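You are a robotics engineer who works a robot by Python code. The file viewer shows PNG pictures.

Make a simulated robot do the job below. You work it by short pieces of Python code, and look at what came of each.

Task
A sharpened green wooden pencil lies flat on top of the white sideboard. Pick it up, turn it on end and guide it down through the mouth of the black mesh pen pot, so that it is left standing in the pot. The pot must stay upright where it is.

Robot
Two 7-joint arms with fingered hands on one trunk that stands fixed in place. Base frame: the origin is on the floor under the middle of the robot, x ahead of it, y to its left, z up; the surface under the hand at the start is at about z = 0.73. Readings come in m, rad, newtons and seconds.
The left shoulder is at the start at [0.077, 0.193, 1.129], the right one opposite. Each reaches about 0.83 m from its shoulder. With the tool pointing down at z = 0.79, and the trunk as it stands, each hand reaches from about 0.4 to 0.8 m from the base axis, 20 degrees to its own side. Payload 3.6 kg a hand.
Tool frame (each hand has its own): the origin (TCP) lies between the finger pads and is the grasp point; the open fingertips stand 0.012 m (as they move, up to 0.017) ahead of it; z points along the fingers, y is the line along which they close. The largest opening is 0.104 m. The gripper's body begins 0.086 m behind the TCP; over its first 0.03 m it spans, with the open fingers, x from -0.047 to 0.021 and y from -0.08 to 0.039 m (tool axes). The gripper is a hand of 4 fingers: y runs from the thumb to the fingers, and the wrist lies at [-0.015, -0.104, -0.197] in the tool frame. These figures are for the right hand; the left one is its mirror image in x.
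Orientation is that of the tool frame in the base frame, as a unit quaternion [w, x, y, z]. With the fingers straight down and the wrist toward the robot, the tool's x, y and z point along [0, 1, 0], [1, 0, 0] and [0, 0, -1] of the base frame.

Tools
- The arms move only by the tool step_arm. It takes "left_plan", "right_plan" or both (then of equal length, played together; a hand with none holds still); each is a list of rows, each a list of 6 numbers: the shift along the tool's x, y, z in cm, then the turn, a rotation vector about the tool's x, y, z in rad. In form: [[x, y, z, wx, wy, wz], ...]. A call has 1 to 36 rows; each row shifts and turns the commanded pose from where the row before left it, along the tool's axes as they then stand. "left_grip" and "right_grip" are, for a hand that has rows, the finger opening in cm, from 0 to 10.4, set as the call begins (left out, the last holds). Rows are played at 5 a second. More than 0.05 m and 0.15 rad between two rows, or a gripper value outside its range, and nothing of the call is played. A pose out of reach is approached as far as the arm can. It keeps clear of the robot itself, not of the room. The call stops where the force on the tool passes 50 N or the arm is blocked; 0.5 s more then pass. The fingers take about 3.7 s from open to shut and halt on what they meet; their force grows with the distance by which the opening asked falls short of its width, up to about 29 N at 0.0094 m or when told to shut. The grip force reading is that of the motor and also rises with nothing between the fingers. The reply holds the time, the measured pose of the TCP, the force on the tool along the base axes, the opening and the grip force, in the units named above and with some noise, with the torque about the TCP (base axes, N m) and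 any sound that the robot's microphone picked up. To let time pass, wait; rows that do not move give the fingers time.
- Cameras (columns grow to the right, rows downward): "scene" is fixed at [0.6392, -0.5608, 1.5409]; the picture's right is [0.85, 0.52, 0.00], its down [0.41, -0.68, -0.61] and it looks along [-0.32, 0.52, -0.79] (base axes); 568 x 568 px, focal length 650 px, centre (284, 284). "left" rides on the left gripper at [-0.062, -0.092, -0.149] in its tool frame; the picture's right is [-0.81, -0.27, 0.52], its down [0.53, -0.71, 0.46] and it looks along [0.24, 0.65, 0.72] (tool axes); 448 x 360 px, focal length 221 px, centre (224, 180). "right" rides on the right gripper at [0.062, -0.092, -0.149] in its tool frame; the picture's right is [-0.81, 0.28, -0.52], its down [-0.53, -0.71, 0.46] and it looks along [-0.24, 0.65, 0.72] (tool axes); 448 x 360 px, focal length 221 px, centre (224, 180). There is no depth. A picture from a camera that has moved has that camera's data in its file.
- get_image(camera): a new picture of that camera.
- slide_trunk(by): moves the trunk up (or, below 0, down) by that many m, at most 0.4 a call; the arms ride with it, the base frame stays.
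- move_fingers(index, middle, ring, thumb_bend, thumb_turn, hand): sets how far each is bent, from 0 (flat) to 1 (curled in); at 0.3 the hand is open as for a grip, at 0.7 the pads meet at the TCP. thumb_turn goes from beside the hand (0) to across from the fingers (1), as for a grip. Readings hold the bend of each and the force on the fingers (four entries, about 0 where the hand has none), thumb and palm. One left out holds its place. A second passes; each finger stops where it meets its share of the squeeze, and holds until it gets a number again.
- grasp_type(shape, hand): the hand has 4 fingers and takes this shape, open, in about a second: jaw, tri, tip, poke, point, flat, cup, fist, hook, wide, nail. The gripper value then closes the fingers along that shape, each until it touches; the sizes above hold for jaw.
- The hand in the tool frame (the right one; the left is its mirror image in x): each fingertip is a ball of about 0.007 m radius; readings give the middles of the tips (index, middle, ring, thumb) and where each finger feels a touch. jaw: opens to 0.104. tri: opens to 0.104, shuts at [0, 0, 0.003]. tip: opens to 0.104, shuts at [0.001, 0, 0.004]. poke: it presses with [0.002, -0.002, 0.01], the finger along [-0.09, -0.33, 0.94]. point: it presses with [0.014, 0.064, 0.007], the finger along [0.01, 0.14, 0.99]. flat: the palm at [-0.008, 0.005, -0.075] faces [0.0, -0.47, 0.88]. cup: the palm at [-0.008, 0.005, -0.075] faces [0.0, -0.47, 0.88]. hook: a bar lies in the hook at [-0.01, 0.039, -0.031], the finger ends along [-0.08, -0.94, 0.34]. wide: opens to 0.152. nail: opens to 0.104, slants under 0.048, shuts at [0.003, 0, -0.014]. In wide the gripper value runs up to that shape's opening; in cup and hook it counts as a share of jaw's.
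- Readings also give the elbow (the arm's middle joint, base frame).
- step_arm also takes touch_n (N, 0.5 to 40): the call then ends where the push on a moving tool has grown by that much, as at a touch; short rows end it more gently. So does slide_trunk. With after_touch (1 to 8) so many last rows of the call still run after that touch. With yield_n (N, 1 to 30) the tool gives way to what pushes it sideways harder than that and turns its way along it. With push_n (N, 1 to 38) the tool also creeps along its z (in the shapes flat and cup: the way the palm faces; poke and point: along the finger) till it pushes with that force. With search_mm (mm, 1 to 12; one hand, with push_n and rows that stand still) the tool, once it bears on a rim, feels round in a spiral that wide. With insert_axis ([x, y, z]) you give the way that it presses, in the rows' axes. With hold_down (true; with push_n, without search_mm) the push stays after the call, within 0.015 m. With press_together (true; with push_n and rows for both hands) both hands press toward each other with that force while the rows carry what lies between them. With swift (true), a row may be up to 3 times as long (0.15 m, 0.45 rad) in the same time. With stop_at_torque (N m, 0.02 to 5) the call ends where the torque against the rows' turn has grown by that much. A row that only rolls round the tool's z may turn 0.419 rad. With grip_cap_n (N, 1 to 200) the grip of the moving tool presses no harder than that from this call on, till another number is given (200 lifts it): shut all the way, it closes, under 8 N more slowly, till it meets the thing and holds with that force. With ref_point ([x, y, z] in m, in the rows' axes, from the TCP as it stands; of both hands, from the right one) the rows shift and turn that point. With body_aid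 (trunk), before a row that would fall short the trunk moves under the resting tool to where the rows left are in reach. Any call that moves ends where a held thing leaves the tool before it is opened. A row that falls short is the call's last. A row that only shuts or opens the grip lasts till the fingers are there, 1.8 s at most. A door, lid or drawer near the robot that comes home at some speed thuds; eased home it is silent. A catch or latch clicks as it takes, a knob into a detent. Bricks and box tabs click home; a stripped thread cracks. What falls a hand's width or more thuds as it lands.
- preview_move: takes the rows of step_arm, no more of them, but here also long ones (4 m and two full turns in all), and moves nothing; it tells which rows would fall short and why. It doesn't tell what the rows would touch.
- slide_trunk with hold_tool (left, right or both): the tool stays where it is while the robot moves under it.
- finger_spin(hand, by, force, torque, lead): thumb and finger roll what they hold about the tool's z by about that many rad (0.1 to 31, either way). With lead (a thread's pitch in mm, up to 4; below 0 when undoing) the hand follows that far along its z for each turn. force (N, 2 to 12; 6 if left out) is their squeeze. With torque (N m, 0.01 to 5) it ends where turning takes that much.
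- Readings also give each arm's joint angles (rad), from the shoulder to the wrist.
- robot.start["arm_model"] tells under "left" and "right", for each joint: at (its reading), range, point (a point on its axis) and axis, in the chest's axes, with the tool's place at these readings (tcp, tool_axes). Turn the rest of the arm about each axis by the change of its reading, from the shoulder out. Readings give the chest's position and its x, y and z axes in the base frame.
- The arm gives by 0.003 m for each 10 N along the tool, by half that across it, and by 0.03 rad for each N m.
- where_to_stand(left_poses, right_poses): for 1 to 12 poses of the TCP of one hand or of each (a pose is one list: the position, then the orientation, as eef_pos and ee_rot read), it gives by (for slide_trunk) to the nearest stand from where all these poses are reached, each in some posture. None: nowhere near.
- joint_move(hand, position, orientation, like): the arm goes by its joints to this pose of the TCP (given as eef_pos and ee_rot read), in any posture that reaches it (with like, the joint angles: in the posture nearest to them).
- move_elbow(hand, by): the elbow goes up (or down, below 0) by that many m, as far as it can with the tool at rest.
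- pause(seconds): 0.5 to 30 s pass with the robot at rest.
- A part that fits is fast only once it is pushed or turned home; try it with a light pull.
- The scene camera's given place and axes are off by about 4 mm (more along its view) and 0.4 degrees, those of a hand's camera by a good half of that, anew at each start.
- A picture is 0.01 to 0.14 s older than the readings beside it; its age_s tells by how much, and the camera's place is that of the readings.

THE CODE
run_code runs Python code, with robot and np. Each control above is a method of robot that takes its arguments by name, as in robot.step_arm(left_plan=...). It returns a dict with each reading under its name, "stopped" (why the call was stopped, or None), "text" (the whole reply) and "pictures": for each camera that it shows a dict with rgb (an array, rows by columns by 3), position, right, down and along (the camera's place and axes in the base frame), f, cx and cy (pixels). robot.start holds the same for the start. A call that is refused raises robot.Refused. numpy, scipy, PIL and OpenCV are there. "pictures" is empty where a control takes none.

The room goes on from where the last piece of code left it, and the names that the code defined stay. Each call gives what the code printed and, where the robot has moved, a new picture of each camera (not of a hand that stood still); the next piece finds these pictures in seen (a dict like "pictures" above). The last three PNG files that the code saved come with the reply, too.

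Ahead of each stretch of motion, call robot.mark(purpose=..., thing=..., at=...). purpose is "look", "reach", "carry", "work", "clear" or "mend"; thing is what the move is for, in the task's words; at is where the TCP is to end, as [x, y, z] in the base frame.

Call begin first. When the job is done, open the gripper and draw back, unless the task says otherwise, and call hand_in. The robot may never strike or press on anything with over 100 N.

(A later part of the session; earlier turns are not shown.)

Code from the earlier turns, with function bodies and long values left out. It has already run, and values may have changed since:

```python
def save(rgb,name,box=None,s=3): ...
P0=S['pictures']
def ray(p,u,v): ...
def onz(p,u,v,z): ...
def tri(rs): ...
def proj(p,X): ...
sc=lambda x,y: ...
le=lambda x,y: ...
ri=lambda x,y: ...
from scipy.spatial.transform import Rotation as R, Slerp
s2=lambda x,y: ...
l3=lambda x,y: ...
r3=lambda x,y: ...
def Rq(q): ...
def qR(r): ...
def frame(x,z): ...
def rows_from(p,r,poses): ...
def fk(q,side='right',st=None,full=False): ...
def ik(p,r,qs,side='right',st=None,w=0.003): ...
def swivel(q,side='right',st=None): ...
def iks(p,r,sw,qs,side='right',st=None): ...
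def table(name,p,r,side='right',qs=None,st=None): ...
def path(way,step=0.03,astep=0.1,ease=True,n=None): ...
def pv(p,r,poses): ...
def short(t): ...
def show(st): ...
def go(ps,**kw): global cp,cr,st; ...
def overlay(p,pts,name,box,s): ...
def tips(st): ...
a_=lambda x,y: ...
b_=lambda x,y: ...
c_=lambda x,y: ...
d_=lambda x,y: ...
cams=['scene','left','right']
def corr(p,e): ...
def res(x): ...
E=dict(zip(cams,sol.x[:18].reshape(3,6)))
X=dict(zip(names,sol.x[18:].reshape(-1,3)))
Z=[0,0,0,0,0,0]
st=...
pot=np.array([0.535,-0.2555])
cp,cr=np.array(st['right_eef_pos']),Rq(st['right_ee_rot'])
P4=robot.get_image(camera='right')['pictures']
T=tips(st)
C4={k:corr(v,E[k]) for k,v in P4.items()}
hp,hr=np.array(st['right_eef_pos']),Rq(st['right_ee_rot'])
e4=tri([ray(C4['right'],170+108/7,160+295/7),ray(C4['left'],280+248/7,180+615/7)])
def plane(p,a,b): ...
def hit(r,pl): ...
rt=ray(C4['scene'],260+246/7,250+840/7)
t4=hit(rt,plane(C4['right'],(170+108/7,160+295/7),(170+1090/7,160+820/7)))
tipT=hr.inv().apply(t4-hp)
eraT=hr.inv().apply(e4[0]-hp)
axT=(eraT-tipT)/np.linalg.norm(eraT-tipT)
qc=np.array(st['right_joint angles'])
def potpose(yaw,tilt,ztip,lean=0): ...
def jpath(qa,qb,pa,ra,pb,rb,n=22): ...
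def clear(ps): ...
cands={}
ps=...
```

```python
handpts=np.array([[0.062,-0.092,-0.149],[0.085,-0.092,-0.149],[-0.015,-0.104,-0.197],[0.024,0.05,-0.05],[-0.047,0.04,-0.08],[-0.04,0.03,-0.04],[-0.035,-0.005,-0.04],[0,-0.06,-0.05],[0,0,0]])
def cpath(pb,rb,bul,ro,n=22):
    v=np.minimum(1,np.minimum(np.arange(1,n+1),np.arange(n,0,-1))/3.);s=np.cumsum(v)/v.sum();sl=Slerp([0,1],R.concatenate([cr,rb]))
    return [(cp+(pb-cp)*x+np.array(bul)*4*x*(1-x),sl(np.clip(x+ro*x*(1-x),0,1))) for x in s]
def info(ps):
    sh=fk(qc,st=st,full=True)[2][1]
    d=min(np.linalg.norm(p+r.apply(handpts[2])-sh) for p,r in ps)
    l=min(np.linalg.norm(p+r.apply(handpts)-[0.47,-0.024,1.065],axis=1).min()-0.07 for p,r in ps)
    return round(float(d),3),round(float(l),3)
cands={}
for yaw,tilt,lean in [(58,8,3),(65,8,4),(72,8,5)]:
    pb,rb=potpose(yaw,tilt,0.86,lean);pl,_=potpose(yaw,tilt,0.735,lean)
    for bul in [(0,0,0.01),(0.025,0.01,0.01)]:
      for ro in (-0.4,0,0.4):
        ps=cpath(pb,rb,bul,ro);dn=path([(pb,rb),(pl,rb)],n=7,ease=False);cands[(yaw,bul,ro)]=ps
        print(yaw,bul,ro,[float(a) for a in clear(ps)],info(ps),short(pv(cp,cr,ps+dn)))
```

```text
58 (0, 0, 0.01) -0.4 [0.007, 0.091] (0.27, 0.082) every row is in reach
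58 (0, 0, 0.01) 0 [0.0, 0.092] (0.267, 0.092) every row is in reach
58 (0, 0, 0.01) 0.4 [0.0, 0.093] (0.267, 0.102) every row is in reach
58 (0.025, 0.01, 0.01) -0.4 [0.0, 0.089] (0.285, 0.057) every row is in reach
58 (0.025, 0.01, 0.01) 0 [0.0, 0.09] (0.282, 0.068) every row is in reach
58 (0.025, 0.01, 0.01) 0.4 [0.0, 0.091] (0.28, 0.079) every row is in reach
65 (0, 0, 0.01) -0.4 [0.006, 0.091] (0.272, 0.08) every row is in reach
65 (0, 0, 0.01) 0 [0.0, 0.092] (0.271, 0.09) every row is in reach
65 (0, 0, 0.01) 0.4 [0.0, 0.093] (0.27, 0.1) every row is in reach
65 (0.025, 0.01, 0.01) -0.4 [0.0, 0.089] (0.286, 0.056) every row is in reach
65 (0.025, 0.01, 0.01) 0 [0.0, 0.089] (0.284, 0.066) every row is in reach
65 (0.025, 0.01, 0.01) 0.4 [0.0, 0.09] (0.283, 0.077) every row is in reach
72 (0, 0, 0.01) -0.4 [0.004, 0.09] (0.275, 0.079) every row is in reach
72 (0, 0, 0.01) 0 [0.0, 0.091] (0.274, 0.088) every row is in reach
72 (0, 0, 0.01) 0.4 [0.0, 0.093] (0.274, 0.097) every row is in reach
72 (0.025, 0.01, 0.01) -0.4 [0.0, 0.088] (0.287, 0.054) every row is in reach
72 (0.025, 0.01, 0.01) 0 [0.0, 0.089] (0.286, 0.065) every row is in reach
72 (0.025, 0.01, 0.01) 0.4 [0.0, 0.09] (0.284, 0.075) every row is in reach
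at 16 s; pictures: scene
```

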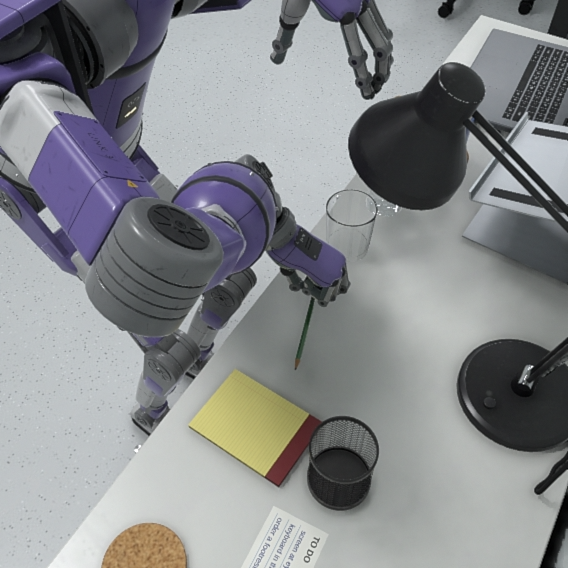

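```python
def tpath(pb,rb,bul,ro,n=24):
    v=np.minimum(1,np.minimum(np.arange(1,n+1),np.arange(n,0,-1))/3.);s=np.cumsum(v)/v.sum();sl=Slerp([0,1],R.concatenate([cr,rb]))
    ta=cp+cr.apply(tipT);tb=pb+rb.apply(tipT);out=[]
    for x in s:
        r=sl(np.clip(x+ro*x*(1-x),0,1));out.append((ta+(tb-ta)*x+np.array(bul)*4*x*(1-x)-r.apply(tipT),r))
    return out
cands={}
for yaw,tilt,lean in [(58,8,3),(65,8,4),(72,8,5)]:
    pb,rb=potpose(yaw,tilt,0.858,lean);pl,_=potpose(yaw,tilt,0.735,lean)
    for bul in [(0.0,0.01,0.025),(0.015,0.02,0.028),(0.025,0.025,0.028)]:
      for ro in (-0.3,0):
        ps=tpath(pb,rb,bul,ro);dn=path([(pb,rb),(pl,rb)],n=7,ease=False);cands[(yaw,bul,ro)]=ps
        print(yaw,bul,ro,[float(a) for a in clear(ps)],info(ps),short(pv(cp,cr,ps+dn)))
for p,r in cands[(65,(0.015,0.02,0.028),0)]: print(p,p+r.apply(tipT),r.apply([0,0,1]))
```

```text
58 (0.0, 0.01, 0.025) -0.3 [0.029, 0.044] (0.274, 0.049) every row is in reach
58 (0.0, 0.01, 0.025) 0 [0.029, 0.042] (0.27, 0.055) every row is in reach
58 (0.015, 0.02, 0.028) -0.3 [0.029, 0.041] (0.285, 0.031) every row is in reach
58 (0.015, 0.02, 0.028) 0 [0.029, 0.039] (0.281, 0.037) every row is in reach
58 (0.025, 0.025, 0.028) -0.3 [0.029, 0.043] (0.289, 0.02) every row is in reach
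58 (0.025, 0.025, 0.028) 0 [0.029, 0.04] (0.287, 0.026) every row is in reach
65 (0.0, 0.01, 0.025) -0.3 [0.029, 0.043] (0.275, 0.051) every row is in reach
65 (0.0, 0.01, 0.025) 0 [0.029, 0.041] (0.272, 0.055) every row is in reach
65 (0.015, 0.02, 0.028) -0.3 [0.029, 0.04] (0.285, 0.033) every row is in reach
65 (0.015, 0.02, 0.028) 0 [0.029, 0.037] (0.282, 0.039) every row is in reach
65 (0.025, 0.025, 0.028) -0.3 [0.029, 0.041] (0.289, 0.022) every row is in reach
65 (0.025, 0.025, 0.028) 0 [0.029, 0.038] (0.287, 0.028) every row is in reach
72 (0.0, 0.01, 0.025) -0.3 [0.029, 0.042] (0.276, 0.051) every row is in reach
72 (0.0, 0.01, 0.025) 0 [0.029, 0.04] (0.273, 0.055) every row is in reach
72 (0.015, 0.02, 0.028) -0.3 [0.029, 0.038] (0.286, 0.034) every row is in reach
72 (0.015, 0.02, 0.028) 0 [0.029, 0.036] (0.283, 0.039) every row is in reach
72 (0.025, 0.025, 0.028) -0.3 [0.029, 0.039] (0.289, 0.023) every row is in reach
72 (0.025, 0.025, 0.028) 0 [0.029, 0.037] (0.287, 0.029) every row is in reach
[ 0.3903 -0.0438  0.7744] [ 0.4253 -0.1729  0.7875] [ 0.0156 -0.0238 -0.9996]
[ 0.398  -0.0426  0.7856] [ 0.4306 -0.1729  0.7929] [ 0.018   0.0216 -0.9996]
[ 0.4095 -0.0418  0.8022] [ 0.4383 -0.1731  0.8006] [ 0.0232  0.0894 -0.9957]
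[ 0.4206 -0.042   0.8184] [ 0.4458 -0.1736  0.8079] [ 0.0303  0.1567 -0.9872]
[ 0.4315 -0.0433  0.8341] [ 0.453  -0.1745  0.8147] [ 0.0393  0.223  -0.974 ]
[ 0.442  -0.0456  0.8494] [ 0.46   -0.1757  0.821 ] [ 0.05    0.288  -0.9563]
[ 0.4523 -0.0489  0.8641] [ 0.4667 -0.1773  0.8269] [ 0.0625  0.3512 -0.9342]
[ 0.4622 -0.0533  0.8782] [ 0.4731 -0.1792  0.8323] [ 0.0767  0.4125 -0.9077]
[ 0.4717 -0.0586  0.8916] [ 0.4794 -0.1814  0.8373] [ 0.0924  0.4713 -0.8771]
[ 0.4809 -0.065   0.9044] [ 0.4853 -0.1839  0.8418] [ 0.1096  0.5275 -0.8425]
[ 0.4896 -0.0724  0.9164] [ 0.4911 -0.1868  0.8458] [ 0.1283  0.5806 -0.804 ]
[ 0.498  -0.0807  0.9276] [ 0.4965 -0.19    0.8494] [ 0.1482  0.6304 -0.762 ]
[ 0.5059 -0.0899  0.938 ] [ 0.5018 -0.1935  0.8525] [ 0.1694  0.6767 -0.7165]
[ 0.5134 -0.1     0.9476] [ 0.5068 -0.1974  0.8551] [ 0.1916  0.7191 -0.668 ]
[ 0.5205 -0.111   0.9562] [ 0.5115 -0.2016  0.8573] [ 0.2148  0.7574 -0.6166]
[ 0.527  -0.1228  0.964 ] [ 0.516  -0.2061  0.859 ] [ 0.2388  0.7915 -0.5626]
[ 0.5331 -0.1354  0.9707] [ 0.5202 -0.2109  0.8602] [ 0.2635  0.8211 -0.5064]
[ 0.5387 -0.1487  0.9764] [ 0.5242 -0.2161  0.861 ] [ 0.2888  0.846  -0.4482]
[ 0.5438 -0.1627  0.9811] [ 0.5279 -0.2216  0.8613] [ 0.3144  0.8662 -0.3883]
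[ 0.5484 -0.1774  0.9848] [ 0.5314 -0.2275  0.8612] [ 0.3404  0.8815 -0.3271]
[ 0.5524 -0.1926  0.9874] [ 0.5347 -0.2337  0.8606] [ 0.3665  0.8919 -0.265 ]
[ 0.556  -0.2084  0.9889] [ 0.5377 -0.2402  0.8595] [ 0.3926  0.8972 -0.2022]
[ 0.5581 -0.2193  0.9893] [ 0.5395 -0.2447  0.8586] [ 0.4099  0.898  -0.1602]
[ 0.559  -0.2247  0.9893] [ 0.5404 -0.247   0.858 ] [ 0.4185  0.8975 -0.1392]
at 16 s; pictures: scene
```

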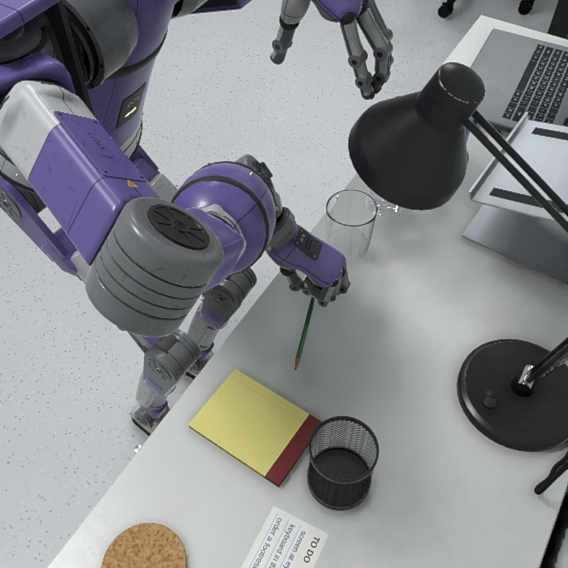

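```python
pb,rb=potpose(65,8,0.858,4);pl,_=potpose(65,8,0.735,4)
ps=tpath(pb,rb,(0.006,0.0,0.027),-0.35);dn=path([(pb,rb),(pl,rb)],n=7,ease=False)
t=pv(cp,cr,ps+dn);print(clear(ps),info(ps),t)
if t.startswith('every') and clear(ps)[0]>0.024:
    robot.mark(purpose="carry",thing="green pencil",at=[float(a) for a in pl])
    go(ps);show(st);print(cp,qR(cr))
    def snap():
        P={}
        for c in cams:P.update(robot.get_image(camera=c)['pictures'])
        return {k:corr(v,E[k]) for k,v in P.items()}
    C5=snap();hp,hr=np.array(st['right_eef_pos']),Rq(st['right_ee_rot'])
    pts=[hp+hr.apply(tipT),hp+hr.apply(eraT),X['pt'],X['pb']]
    overlay(C5['right'],pts,'a.png',(150,140,448,360),4)
    overlay(C5['scene'],pts,'b.png',(280,330,430,520),6)
    overlay(C5['left'],pts,'c.png',(310,0,448,190),6)
```

```text
(np.float64(0.027), np.float64(0.048)) (0.277, 0.049) every row is in reach
stopped None
time_s 20.9
right_eef_pos [0.5573, -0.2233, 0.988]
right_ee_rot [-0.37, 0.652, 0.381, 0.541]
right_contact_force [0.2, -0.8, 0.0]
right_wrist_torque [0.0, 0.0, -0.04]
right_opening 0.0021
right_grasp_force 5.1
right_bend [0.75, 0.99, 1.0, 0.5, 1.0]
right_finger forces [4.5, 0.1, 0.0, 0.0, 4.7, 0.0]
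right_fingertips [[0.0037, 0.0062, -0.0127], [-0.0086, -0.004, -0.0569], [-0.0254, -0.0061, -0.0648], [0.0018, -0.0111, -0.0153]]
right_joint angles [0.771, 1.304, -0.475, 2.044, -2.864, 0.124, -0.632]
right_elbow [0.1267, -0.491, 1.0427]
left_eef_pos [0.3539, 0.0006, 1.1171]
left_contact_force [0.0, -1.0, 0.3]
chest position [0.06, 0.0006, 1.1403]
* right_touch [[0.0012, 0.0012, -0.0096], None, None, [0.0023, -0.0047, -0.0118]]
* right joints allow a turn about the tool's z of [6.109, -2.618]
[ 0.559  -0.2247  0.9893] [-0.37159592581107304, 0.6502797819845234, 0.38304406485702586, 0.5406754270730074]
at 21 s; pictures: scene, right, a.png, b.png, c.png
```

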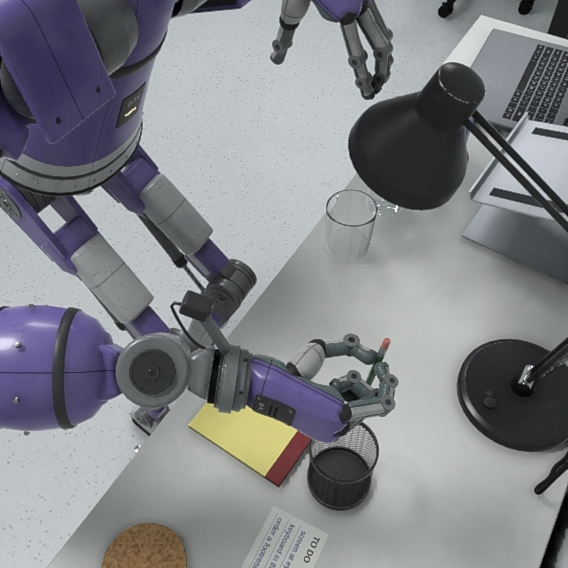

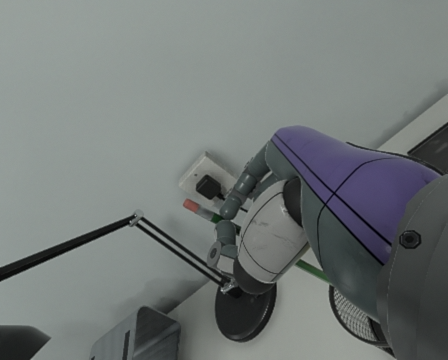

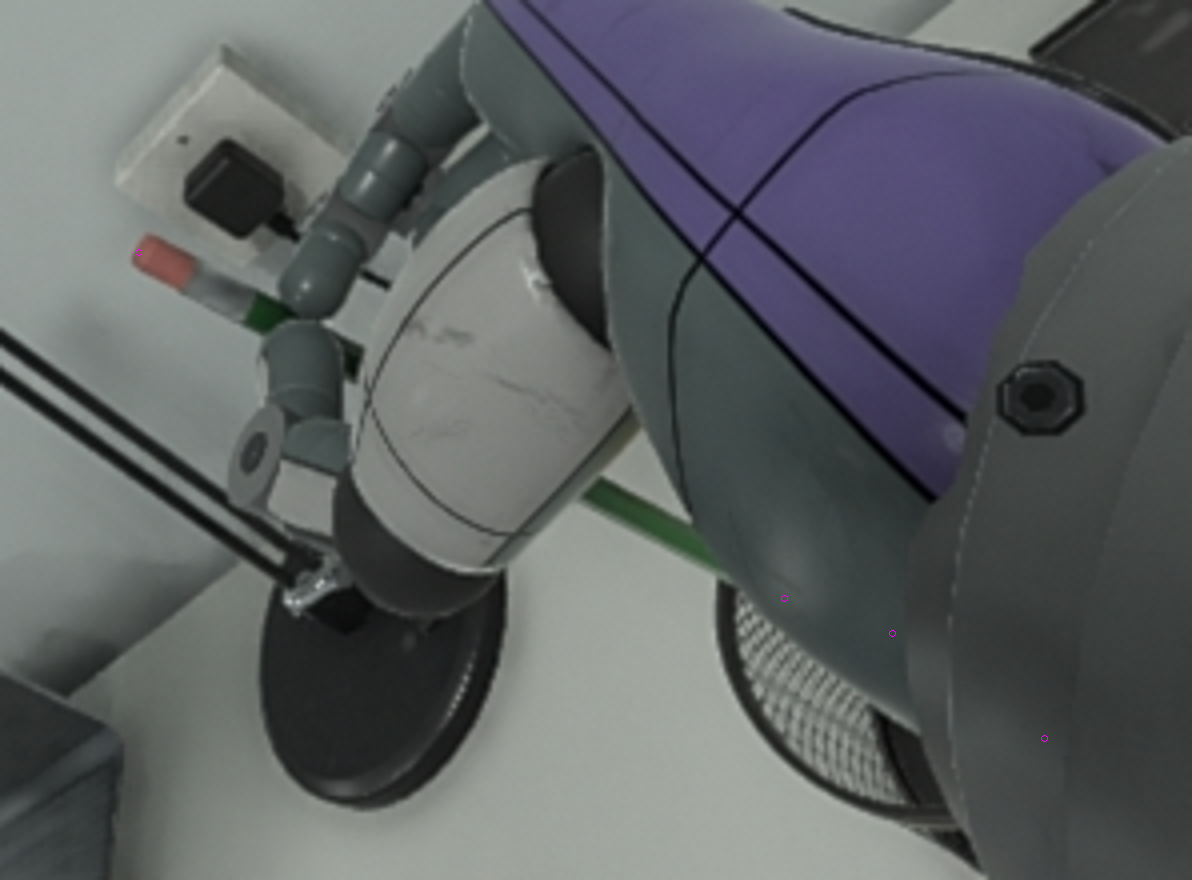

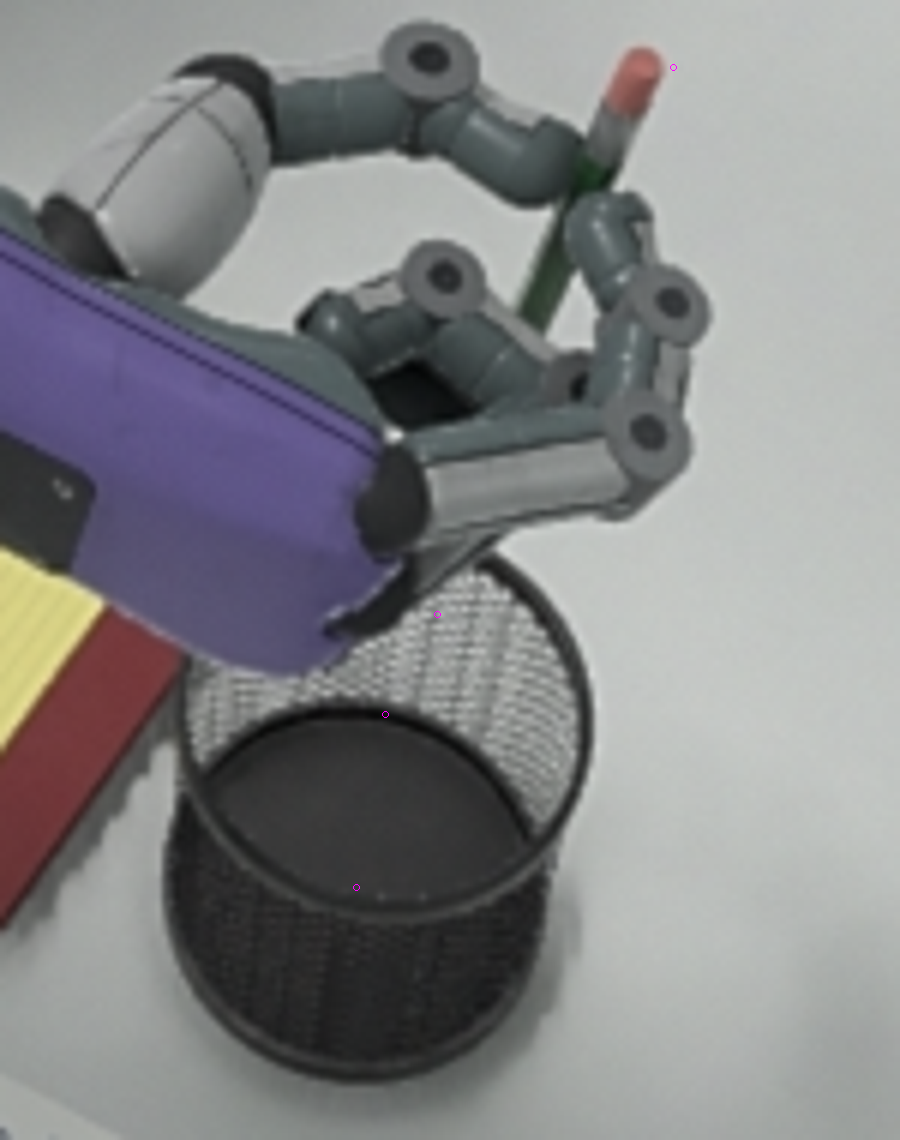

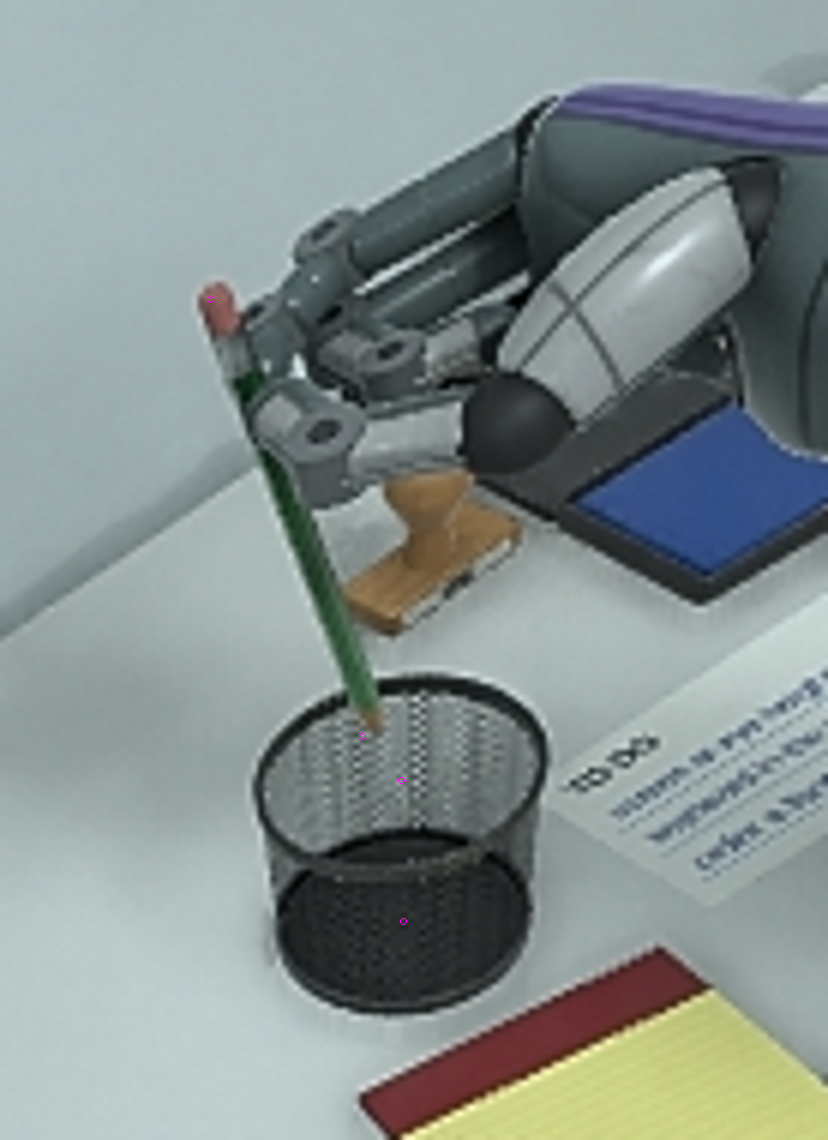

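```python
e5=tri([ray(C5['right'],150+141/4,140+250/4),ray(C5['scene'],280+643/6,330+63/6),ray(C5['left'],310+215/6,297/6)]);print(e5)
pls=plane(C5['scene'],(280+643/6,330+63/6),(280+535/6,330+320/6));plr=plane(C5['right'],(150+141/4,140+250/4),(150+710/4,140+555/4));pll=plane(C5['left'],(310+215/6,297/6),(310+370/6,715/6))
N=np.array([pls[1],plr[1],pll[1]]);U_,sv,Vt=np.linalg.svd(N);ax=Vt[-1]*np.sign(Vt[-1][2]);print(sv,ax,hr.apply(axT))
t5=e5[0]-ax*0.174;print('tip',t5,hp+hr.apply(tipT),proj(C5['left'],t5)*6-[1860,0])
tipT=hr.inv().apply(t5-hp);eraT=hr.inv().apply(e5[0]-hp);axT=hr.inv().apply(ax);print(tipT,eraT,axT)
cs=corr(P0['scene'],E['scene'])
for uv in [(254,890),(592,905),(420,738),(425,1058)]: print(np.linalg.norm(onz(cs,*a_(*uv),0.8273)[:2]-X['pt'][:2]))
low=np.array([[-0.039,0.02,-0.035],[-0.042,0.03,-0.06],[-0.047,0.035,-0.086],[-0.047,0,-0.1]])
for yaw in (60,65,70):
  for tilt in (10,13):
    pf,rf=potpose(yaw,tilt,0.735,2);h=rf.apply(axT)*[1,1,0];h/=np.linalg.norm(h);pf=pf+0.013*h
    p1=pf+[0,0,0.014];back=pf-rf.apply([0,0,1])*0.07+[0,0,0.04]
    ps=path([(cp,cr),(p1,rf)],n=11)
    print(yaw,tilt,pf,rf.apply(axT),pf+rf.apply(tipT),(pf+rf.apply(low))[:,2],short(pv(cp,cr,ps+[(pf,rf)]+path([(pf,rf),(back,rf)],n=6))))
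```

```text
(array([ 0.5496, -0.2257,  1.0288]), [0.0008, 0.0016, 0.0017])
[1.2463 1.2028 0.0094] [0.0845 0.1332 0.9875] [0.0813 0.124  0.9889]
tip [ 0.5349 -0.2489  0.857 ] [ 0.5383 -0.2456  0.8568] [380.1532 735.7002]
[-0.1346  0.0003 -0.0139] [ 0.0391 -0.0087 -0.0112] [ 0.9985 -0.0516  0.016 ]
0.03857558871441751
0.0392006262308801
0.03961028815471832
0.03850991843565938
60 10 [ 0.5584 -0.2235  0.8651] [0.0802 0.1724 0.9818] [ 0.536  -0.2534  0.735 ] [0.8321 0.8332 0.8326 0.8362] every row is in reach
60 13 [ 0.5605 -0.2203  0.863 ] [0.1058 0.2166 0.9705] [ 0.5347 -0.2561  0.735 ] [0.8322 0.8346 0.8354 0.8397] every row is in reach
65 10 [ 0.5555 -0.2216  0.8651] [0.0649 0.1787 0.9818] [ 0.5358 -0.2533  0.735 ] [0.8321 0.8332 0.8326 0.8362] every row is in reach
65 13 [ 0.5573 -0.2183  0.863 ] [0.0865 0.225  0.9705] [ 0.5348 -0.2561  0.735 ] [0.8322 0.8346 0.8354 0.8397] every row is in reach
70 10 [ 0.5525 -0.2199  0.8651] [0.049  0.1837 0.9818] [ 0.5356 -0.2532  0.735 ] [0.8321 0.8332 0.8326 0.8362] every row is in reach
70 13 [ 0.554  -0.2165  0.863 ] [0.0665 0.2317 0.9705] [ 0.5348 -0.2561  0.735 ] [0.8322 0.8346 0.8354 0.8397] every row is in reach
at 21 s; pictures: scene
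```

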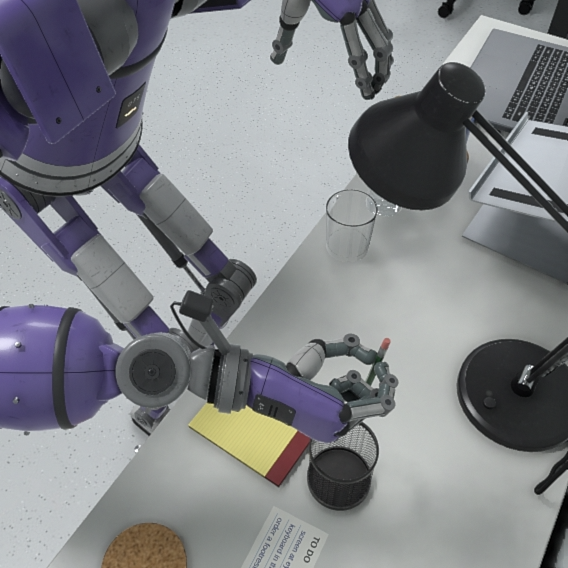

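```python
pf,rf=potpose(64,12,0.735,2);h=rf.apply(axT)*[1,1,0];h/=np.linalg.norm(h);pf=pf+0.013*h
p1=pf+[0,0,0.014];ps=path([(cp,cr),(p1,rf)],n=12);t=pv(cp,cr,ps+[(pf-[0,0,.004],rf)]);print(t)
if t.startswith('every'):
    robot.mark(purpose="carry",thing="green pencil",at=[float(a) for a in pf])
    go(ps);show(st);print(cp,qR(cr))
    C6=snap();hp,hr=np.array(st['right_eef_pos']),Rq(st['right_ee_rot'])
    pts=[hp+hr.apply(tipT),hp+hr.apply(eraT),X['pt'],X['pb']];print(pts[0],(hp+hr.apply(low)))
    overlay(C6['right'],pts,'a.png',(150,140,448,360),4)
    overlay(C6['scene'],pts,'b.png',(270,370,420,520),6)
    overlay(C6['left'],pts,'c.png',(330,60,448,190),8)
```

```text
every row is in reach
stopped None
time_s 23.6
right_eef_pos [0.5565, -0.2203, 0.8772]
right_ee_rot [-0.339, 0.668, 0.4, 0.528]
right_contact_force [0.9, -0.2, 0.1]
right_wrist_torque [-0.01, 0.0, 0.01]
right_opening 0.0021
right_grasp_force 5.5
right_bend [0.75, 0.99, 1.0, 0.5, 1.0]
right_finger forces [4.5, 0.0, 0.1, 0.1, 4.8, 0.1]
right_fingertips [[0.0037, 0.0062, -0.0127], [-0.0086, -0.004, -0.0569], [-0.0254, -0.0061, -0.0648], [0.0018, -0.0111, -0.0153]]
right_joint angles [0.604, 1.054, -0.435, 1.873, -2.801, 0.051, -1.045]
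right_elbow [0.1128, -0.4567, 0.9659]
left_eef_pos [0.3539, 0.0007, 1.1172]
left_contact_force [0.0, 0.0, -1.0]
chest position [0.06, 0.0007, 1.1401]
* right_touch [[0.0023, 0.0008, -0.0104], None, None, [0.002, -0.0048, -0.0124]]
* right joints allow a turn about the tool's z of [6.283, -2.443]
[ 0.5574 -0.2197  0.8777] [-0.34275245049666303, 0.6661441060336196, 0.4002597599129215, 0.5277924897814035]
[ 0.5342 -0.2564  0.7487] [[ 0.5544 -0.2668  0.8459]
 [ 0.5521 -0.2937  0.848 ]
 [ 0.5446 -0.3196  0.8485]
 [ 0.5073 -0.3161  0.8525]]
at 24 s; pictures: scene, right, a.png, b.png, c.png
```

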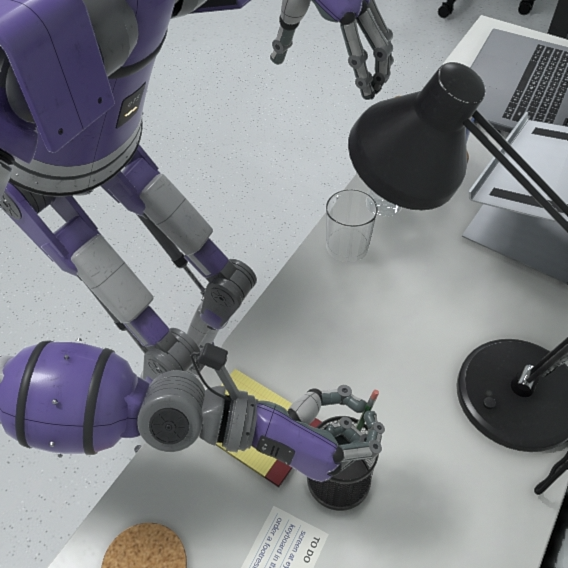

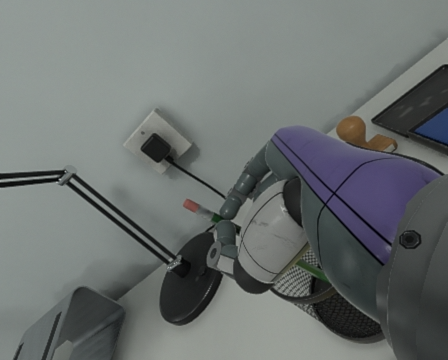

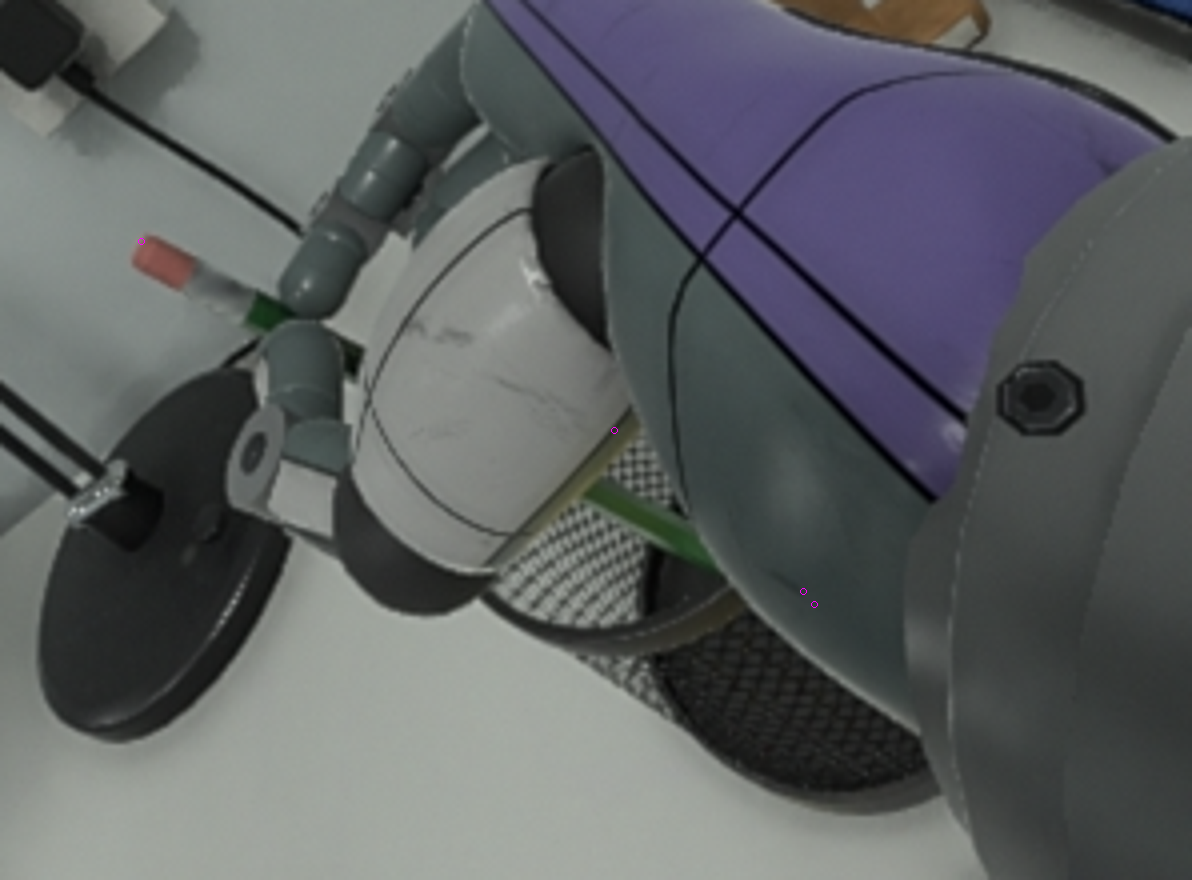

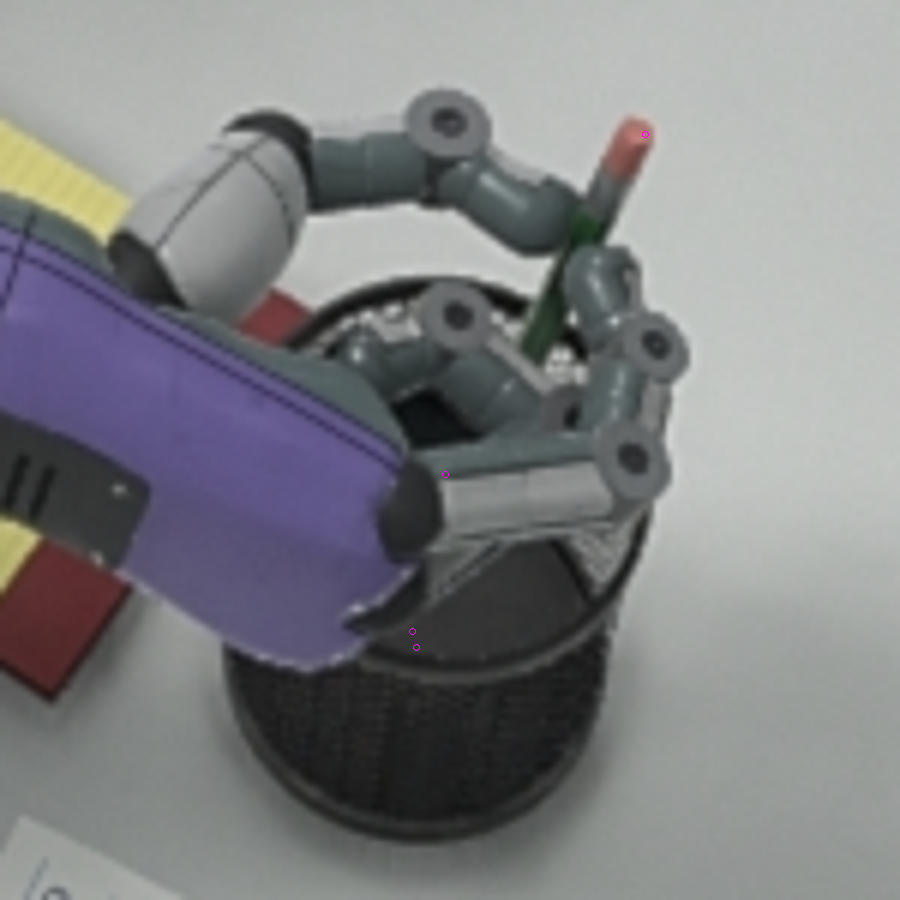

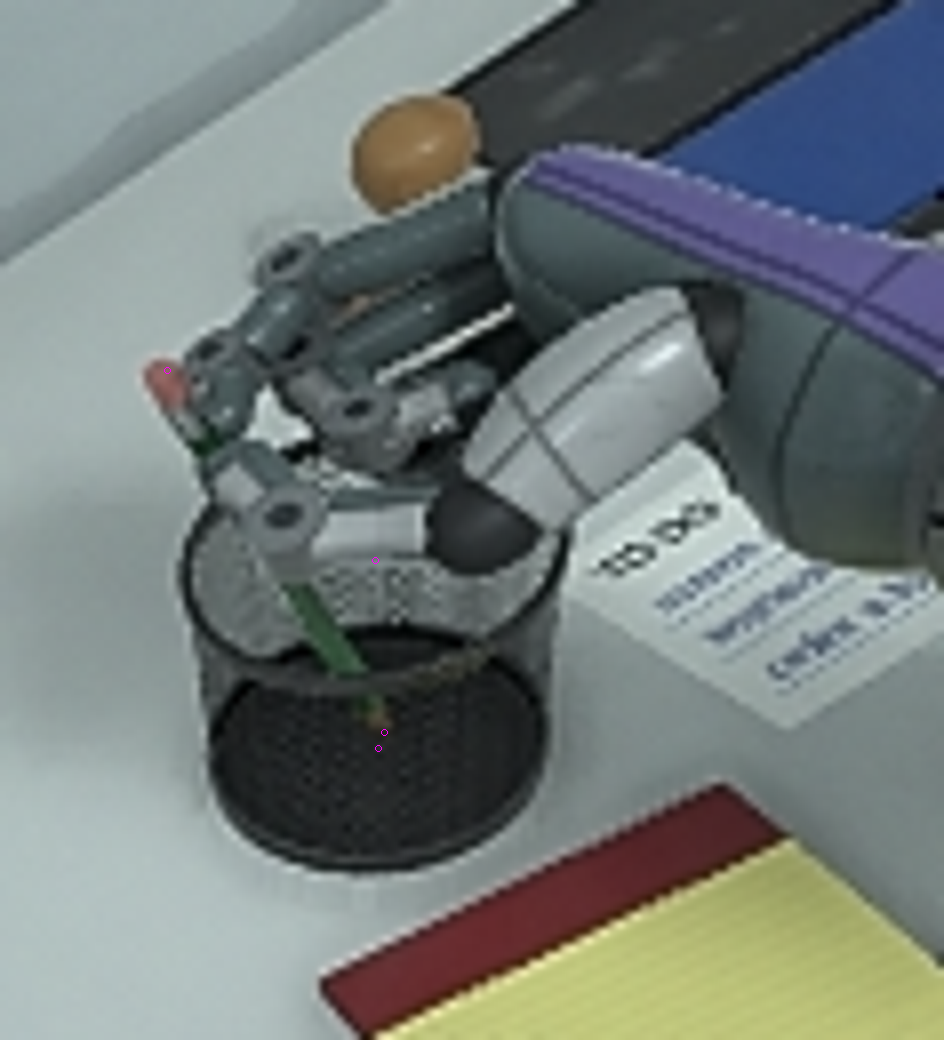

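```python
ps=[(cp-[0,0,d],cr) for d in (0.003,0.006,0.008,0.010,0.0115,0.013,0.014,0.015)]
go(ps,touch_n=1.0);show(st)
C7=snap();hp,hr=np.array(st['right_eef_pos']),Rq(st['right_ee_rot'])
pts=[hp+hr.apply(tipT),hp+hr.apply(eraT),X['pt'],X['pb']];print(pts[0],(hp+hr.apply(low)))
overlay(C7['right'],pts,'a.png',(150,140,448,360),4)
overlay(C7['scene'],pts,'b.png',(270,370,420,520),6)
overlay(C7['left'],pts,'c.png',(330,60,448,190),8)
```

```text
stopped stopped in row 8 (right hand): the force on the tool changed by as much as was asked; the commanded pose now lies on the row's line, as far along as the tool got
time_s 26.0
right_eef_pos [0.5552, -0.2188, 0.8628]
right_ee_rot [-0.339, 0.668, 0.4, 0.528]
right_contact_force [-0.2, -0.1, 0.0]
right_wrist_torque [0.01, 0.02, 0.01]
right_opening 0.0021
right_grasp_force 4.9
right_bend [0.75, 0.99, 1.0, 0.5, 1.0]
right_finger forces [4.5, 0.1, 0.0, 0.0, 4.8, 0.0]
right_fingertips [[0.0037, 0.0062, -0.0127], [-0.0086, -0.004, -0.0569], [-0.0254, -0.0061, -0.0648], [0.0018, -0.0111, -0.0153]]
right_joint angles [0.595, 1.026, -0.445, 1.841, -2.812, 0.028, -1.065]
right_elbow [0.1117, -0.4543, 0.9598]
left_eef_pos [0.3538, 0.0006, 1.1171]
left_contact_force [0.2, 0.0, 0.4]
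chest position [0.0599, 0.0007, 1.1401]
* right_touch [[0.0025, 0.001, -0.0099], None, None, [0.0023, -0.0055, -0.0123]]
* right joints allow a turn about the tool's z of [6.283, -2.443]
* stopped in row 8 (right hand) the force on the tool changed by as much as was asked; the commanded pose now lies on the row's line, as far along as the tool got
[ 0.5329 -0.2549  0.7343] [[ 0.5531 -0.2653  0.8315]
 [ 0.5508 -0.2922  0.8336]
 [ 0.5433 -0.3181  0.8341]
 [ 0.506  -0.3146  0.8381]]
at 26 s; pictures: scene, right, a.png, b.png, c.png
```

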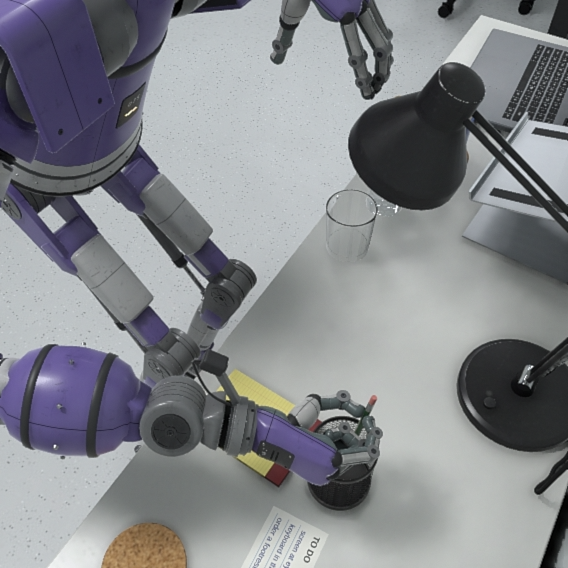

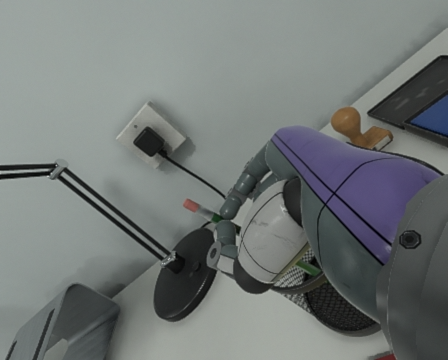

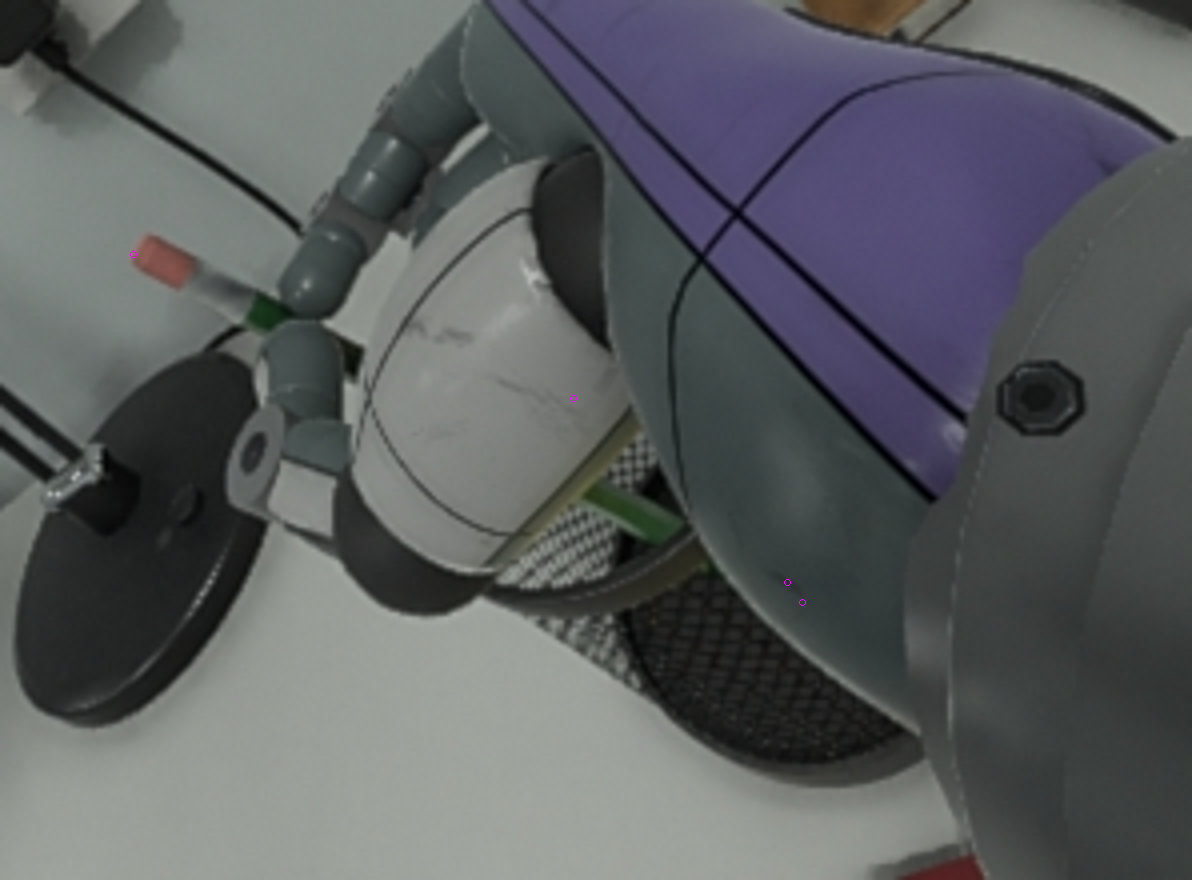

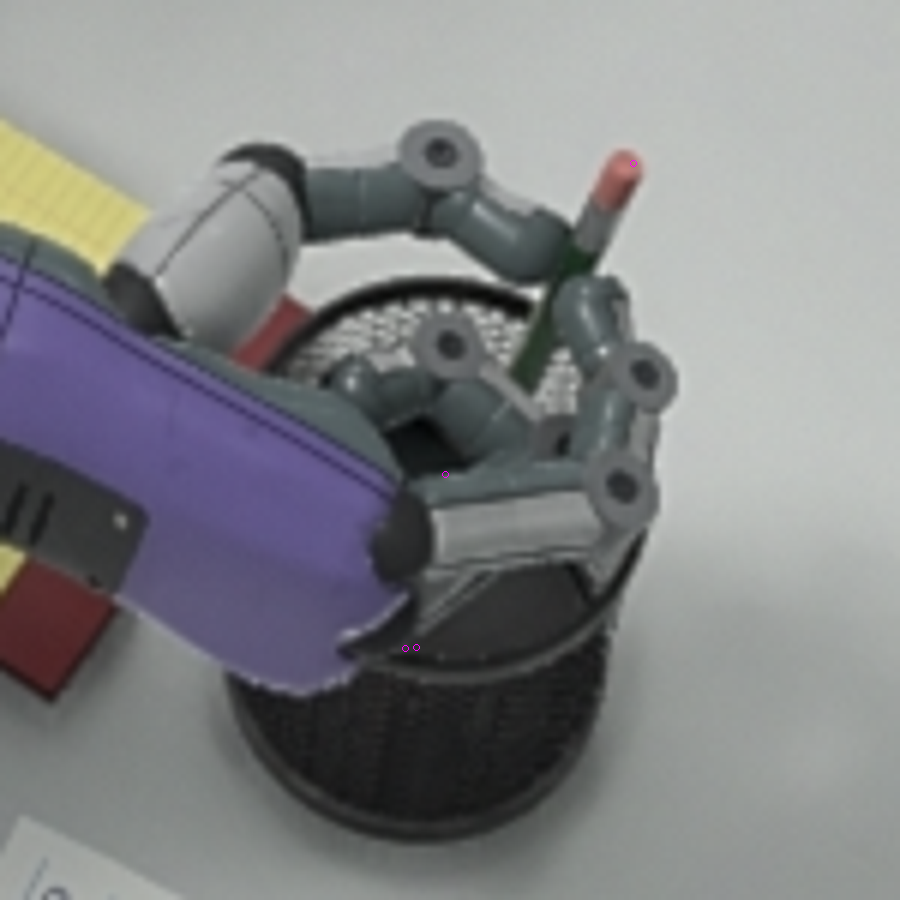

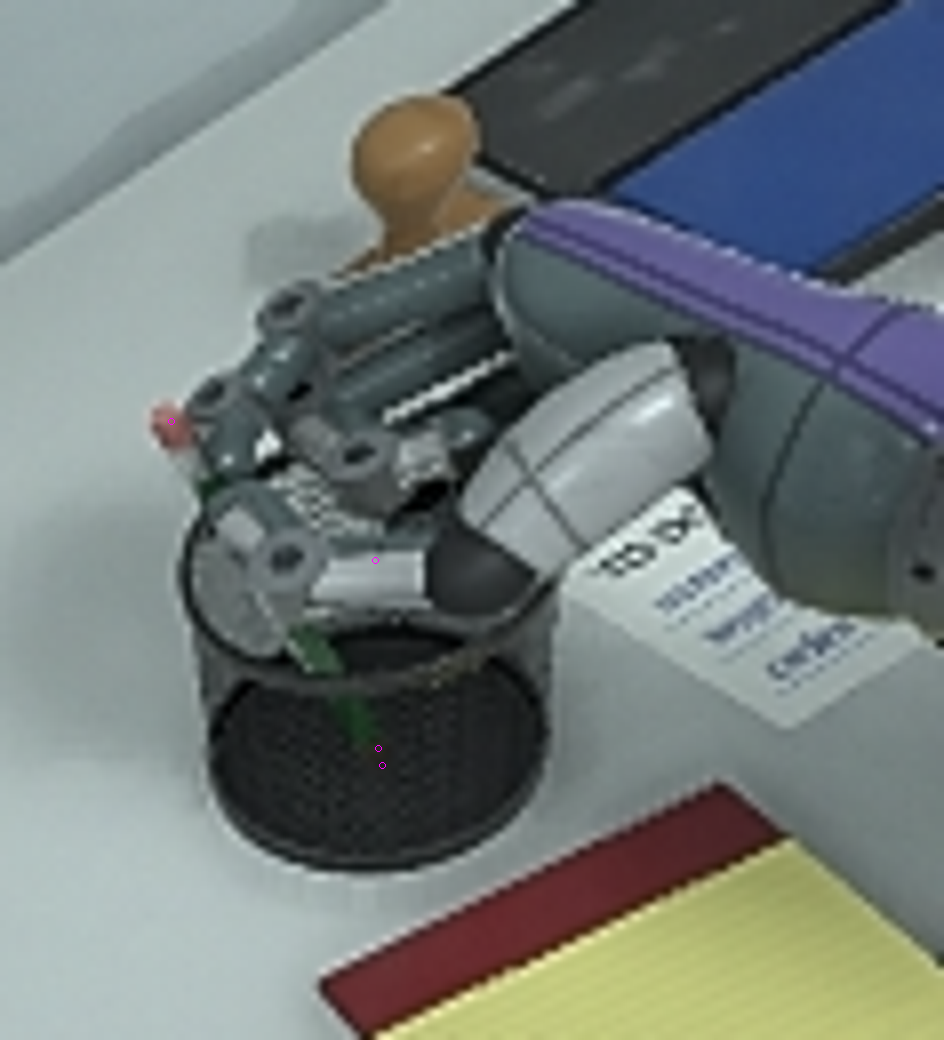

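```python
zb=cr.apply([0,0,1])*[1,1,0];zb/=np.linalg.norm(zb)
end=cp-zb*0.11+[0,0,0.09]
ps=path([(cp,cr),(cp-zb*0.018+[0,0,0.025],cr),(end,cr)],n=9)
t=pv(cp,cr,ps);print(t)
robot.mark(purpose="clear",thing="green pencil",at=[float(a) for a in end])
st=robot.step_arm(right_plan=[Z]*5,right_grip=3.2);show(st)
if t.startswith('every') and st['right_opening']>0.02 and max(st['right_finger forces'])<0.5:
    go(ps,right_grip=6.0);show(st)
C8=snap()
overlay(C8['right'],[],'a.png',(100,140,398,360),4)
overlay(C8['scene'],[X['pt'],X['pb']],'b.png',(270,370,420,520),6)
overlay(C8['left'],[X['pt'],X['pb']],'c.png',(330,60,448,190),8)
```

```text
every row is in reach
stopped None
time_s 28.2
right_eef_pos [0.5552, -0.2188, 0.8628]
right_ee_rot [-0.339, 0.668, 0.4, 0.528]
right_contact_force [-0.4, 0.1, 0.2]
right_wrist_torque [0.03, 0.03, 0.01]
right_opening 0.0325
right_grasp_force 0.2
right_bend [0.7, 0.93, 0.95, 0.5, 1.0]
right_finger forces [0.0, 0.0, 0.0, 0.1, 0.0, 0.0]
right_fingertips [[0.0015, 0.0232, -0.0141], [-0.0072, -0.0047, -0.0473], [-0.0248, -0.0072, -0.0564], [0.0019, -0.0241, -0.0151]]
right_joint angles [0.595, 1.026, -0.445, 1.841, -2.812, 0.028, -1.065]
right_elbow [0.1117, -0.4543, 0.9598]
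left_eef_pos [0.3539, 0.0006, 1.1172]
left_contact_force [-0.3, 0.1, -0.4]
chest position [0.06, 0.0007, 1.1401]
* left_mean force [-0.02, -0.04, -0.11]
* right_mean force [0.09, -0.01, 0.04]
* right joints allow a turn about the tool's z of [6.283, -2.443]
stopped None
time_s 30.6
right_eef_pos [0.5082, -0.3185, 0.9533]
right_ee_rot [-0.339, 0.668, 0.4, 0.528]
right_contact_force [-1.1, 1.0, 1.3]
right_wrist_torque [-0.03, 0.03, -0.02]
right_opening 0.0601
right_grasp_force 0.1
right_bend [0.5, 0.93, 0.95, 0.38, 1.0]
right_finger forces [0.0, 0.1, 0.0, 0.0, 0.0, 0.0]
right_fingertips [[-0.0003, 0.0372, -0.005], [-0.0072, -0.0047, -0.0473], [-0.0248, -0.0072, -0.0564], [0.0001, -0.0377, -0.0068]]
right_joint angles [-0.438, 1.417, 0.559, 1.953, -2.492, -0.209, -1.04]
right_elbow [0.0636, -0.5035, 1.0909]
left_eef_pos [0.354, 0.0007, 1.117]
left_contact_force [0.6, -0.5, 0.5]
chest position [0.06, 0.0007, 1.1406]
* right joints allow a turn about the tool's z of [0.0, -2.618]
at 31 s; pictures: scene, right, a.png, b.png, c.png
```

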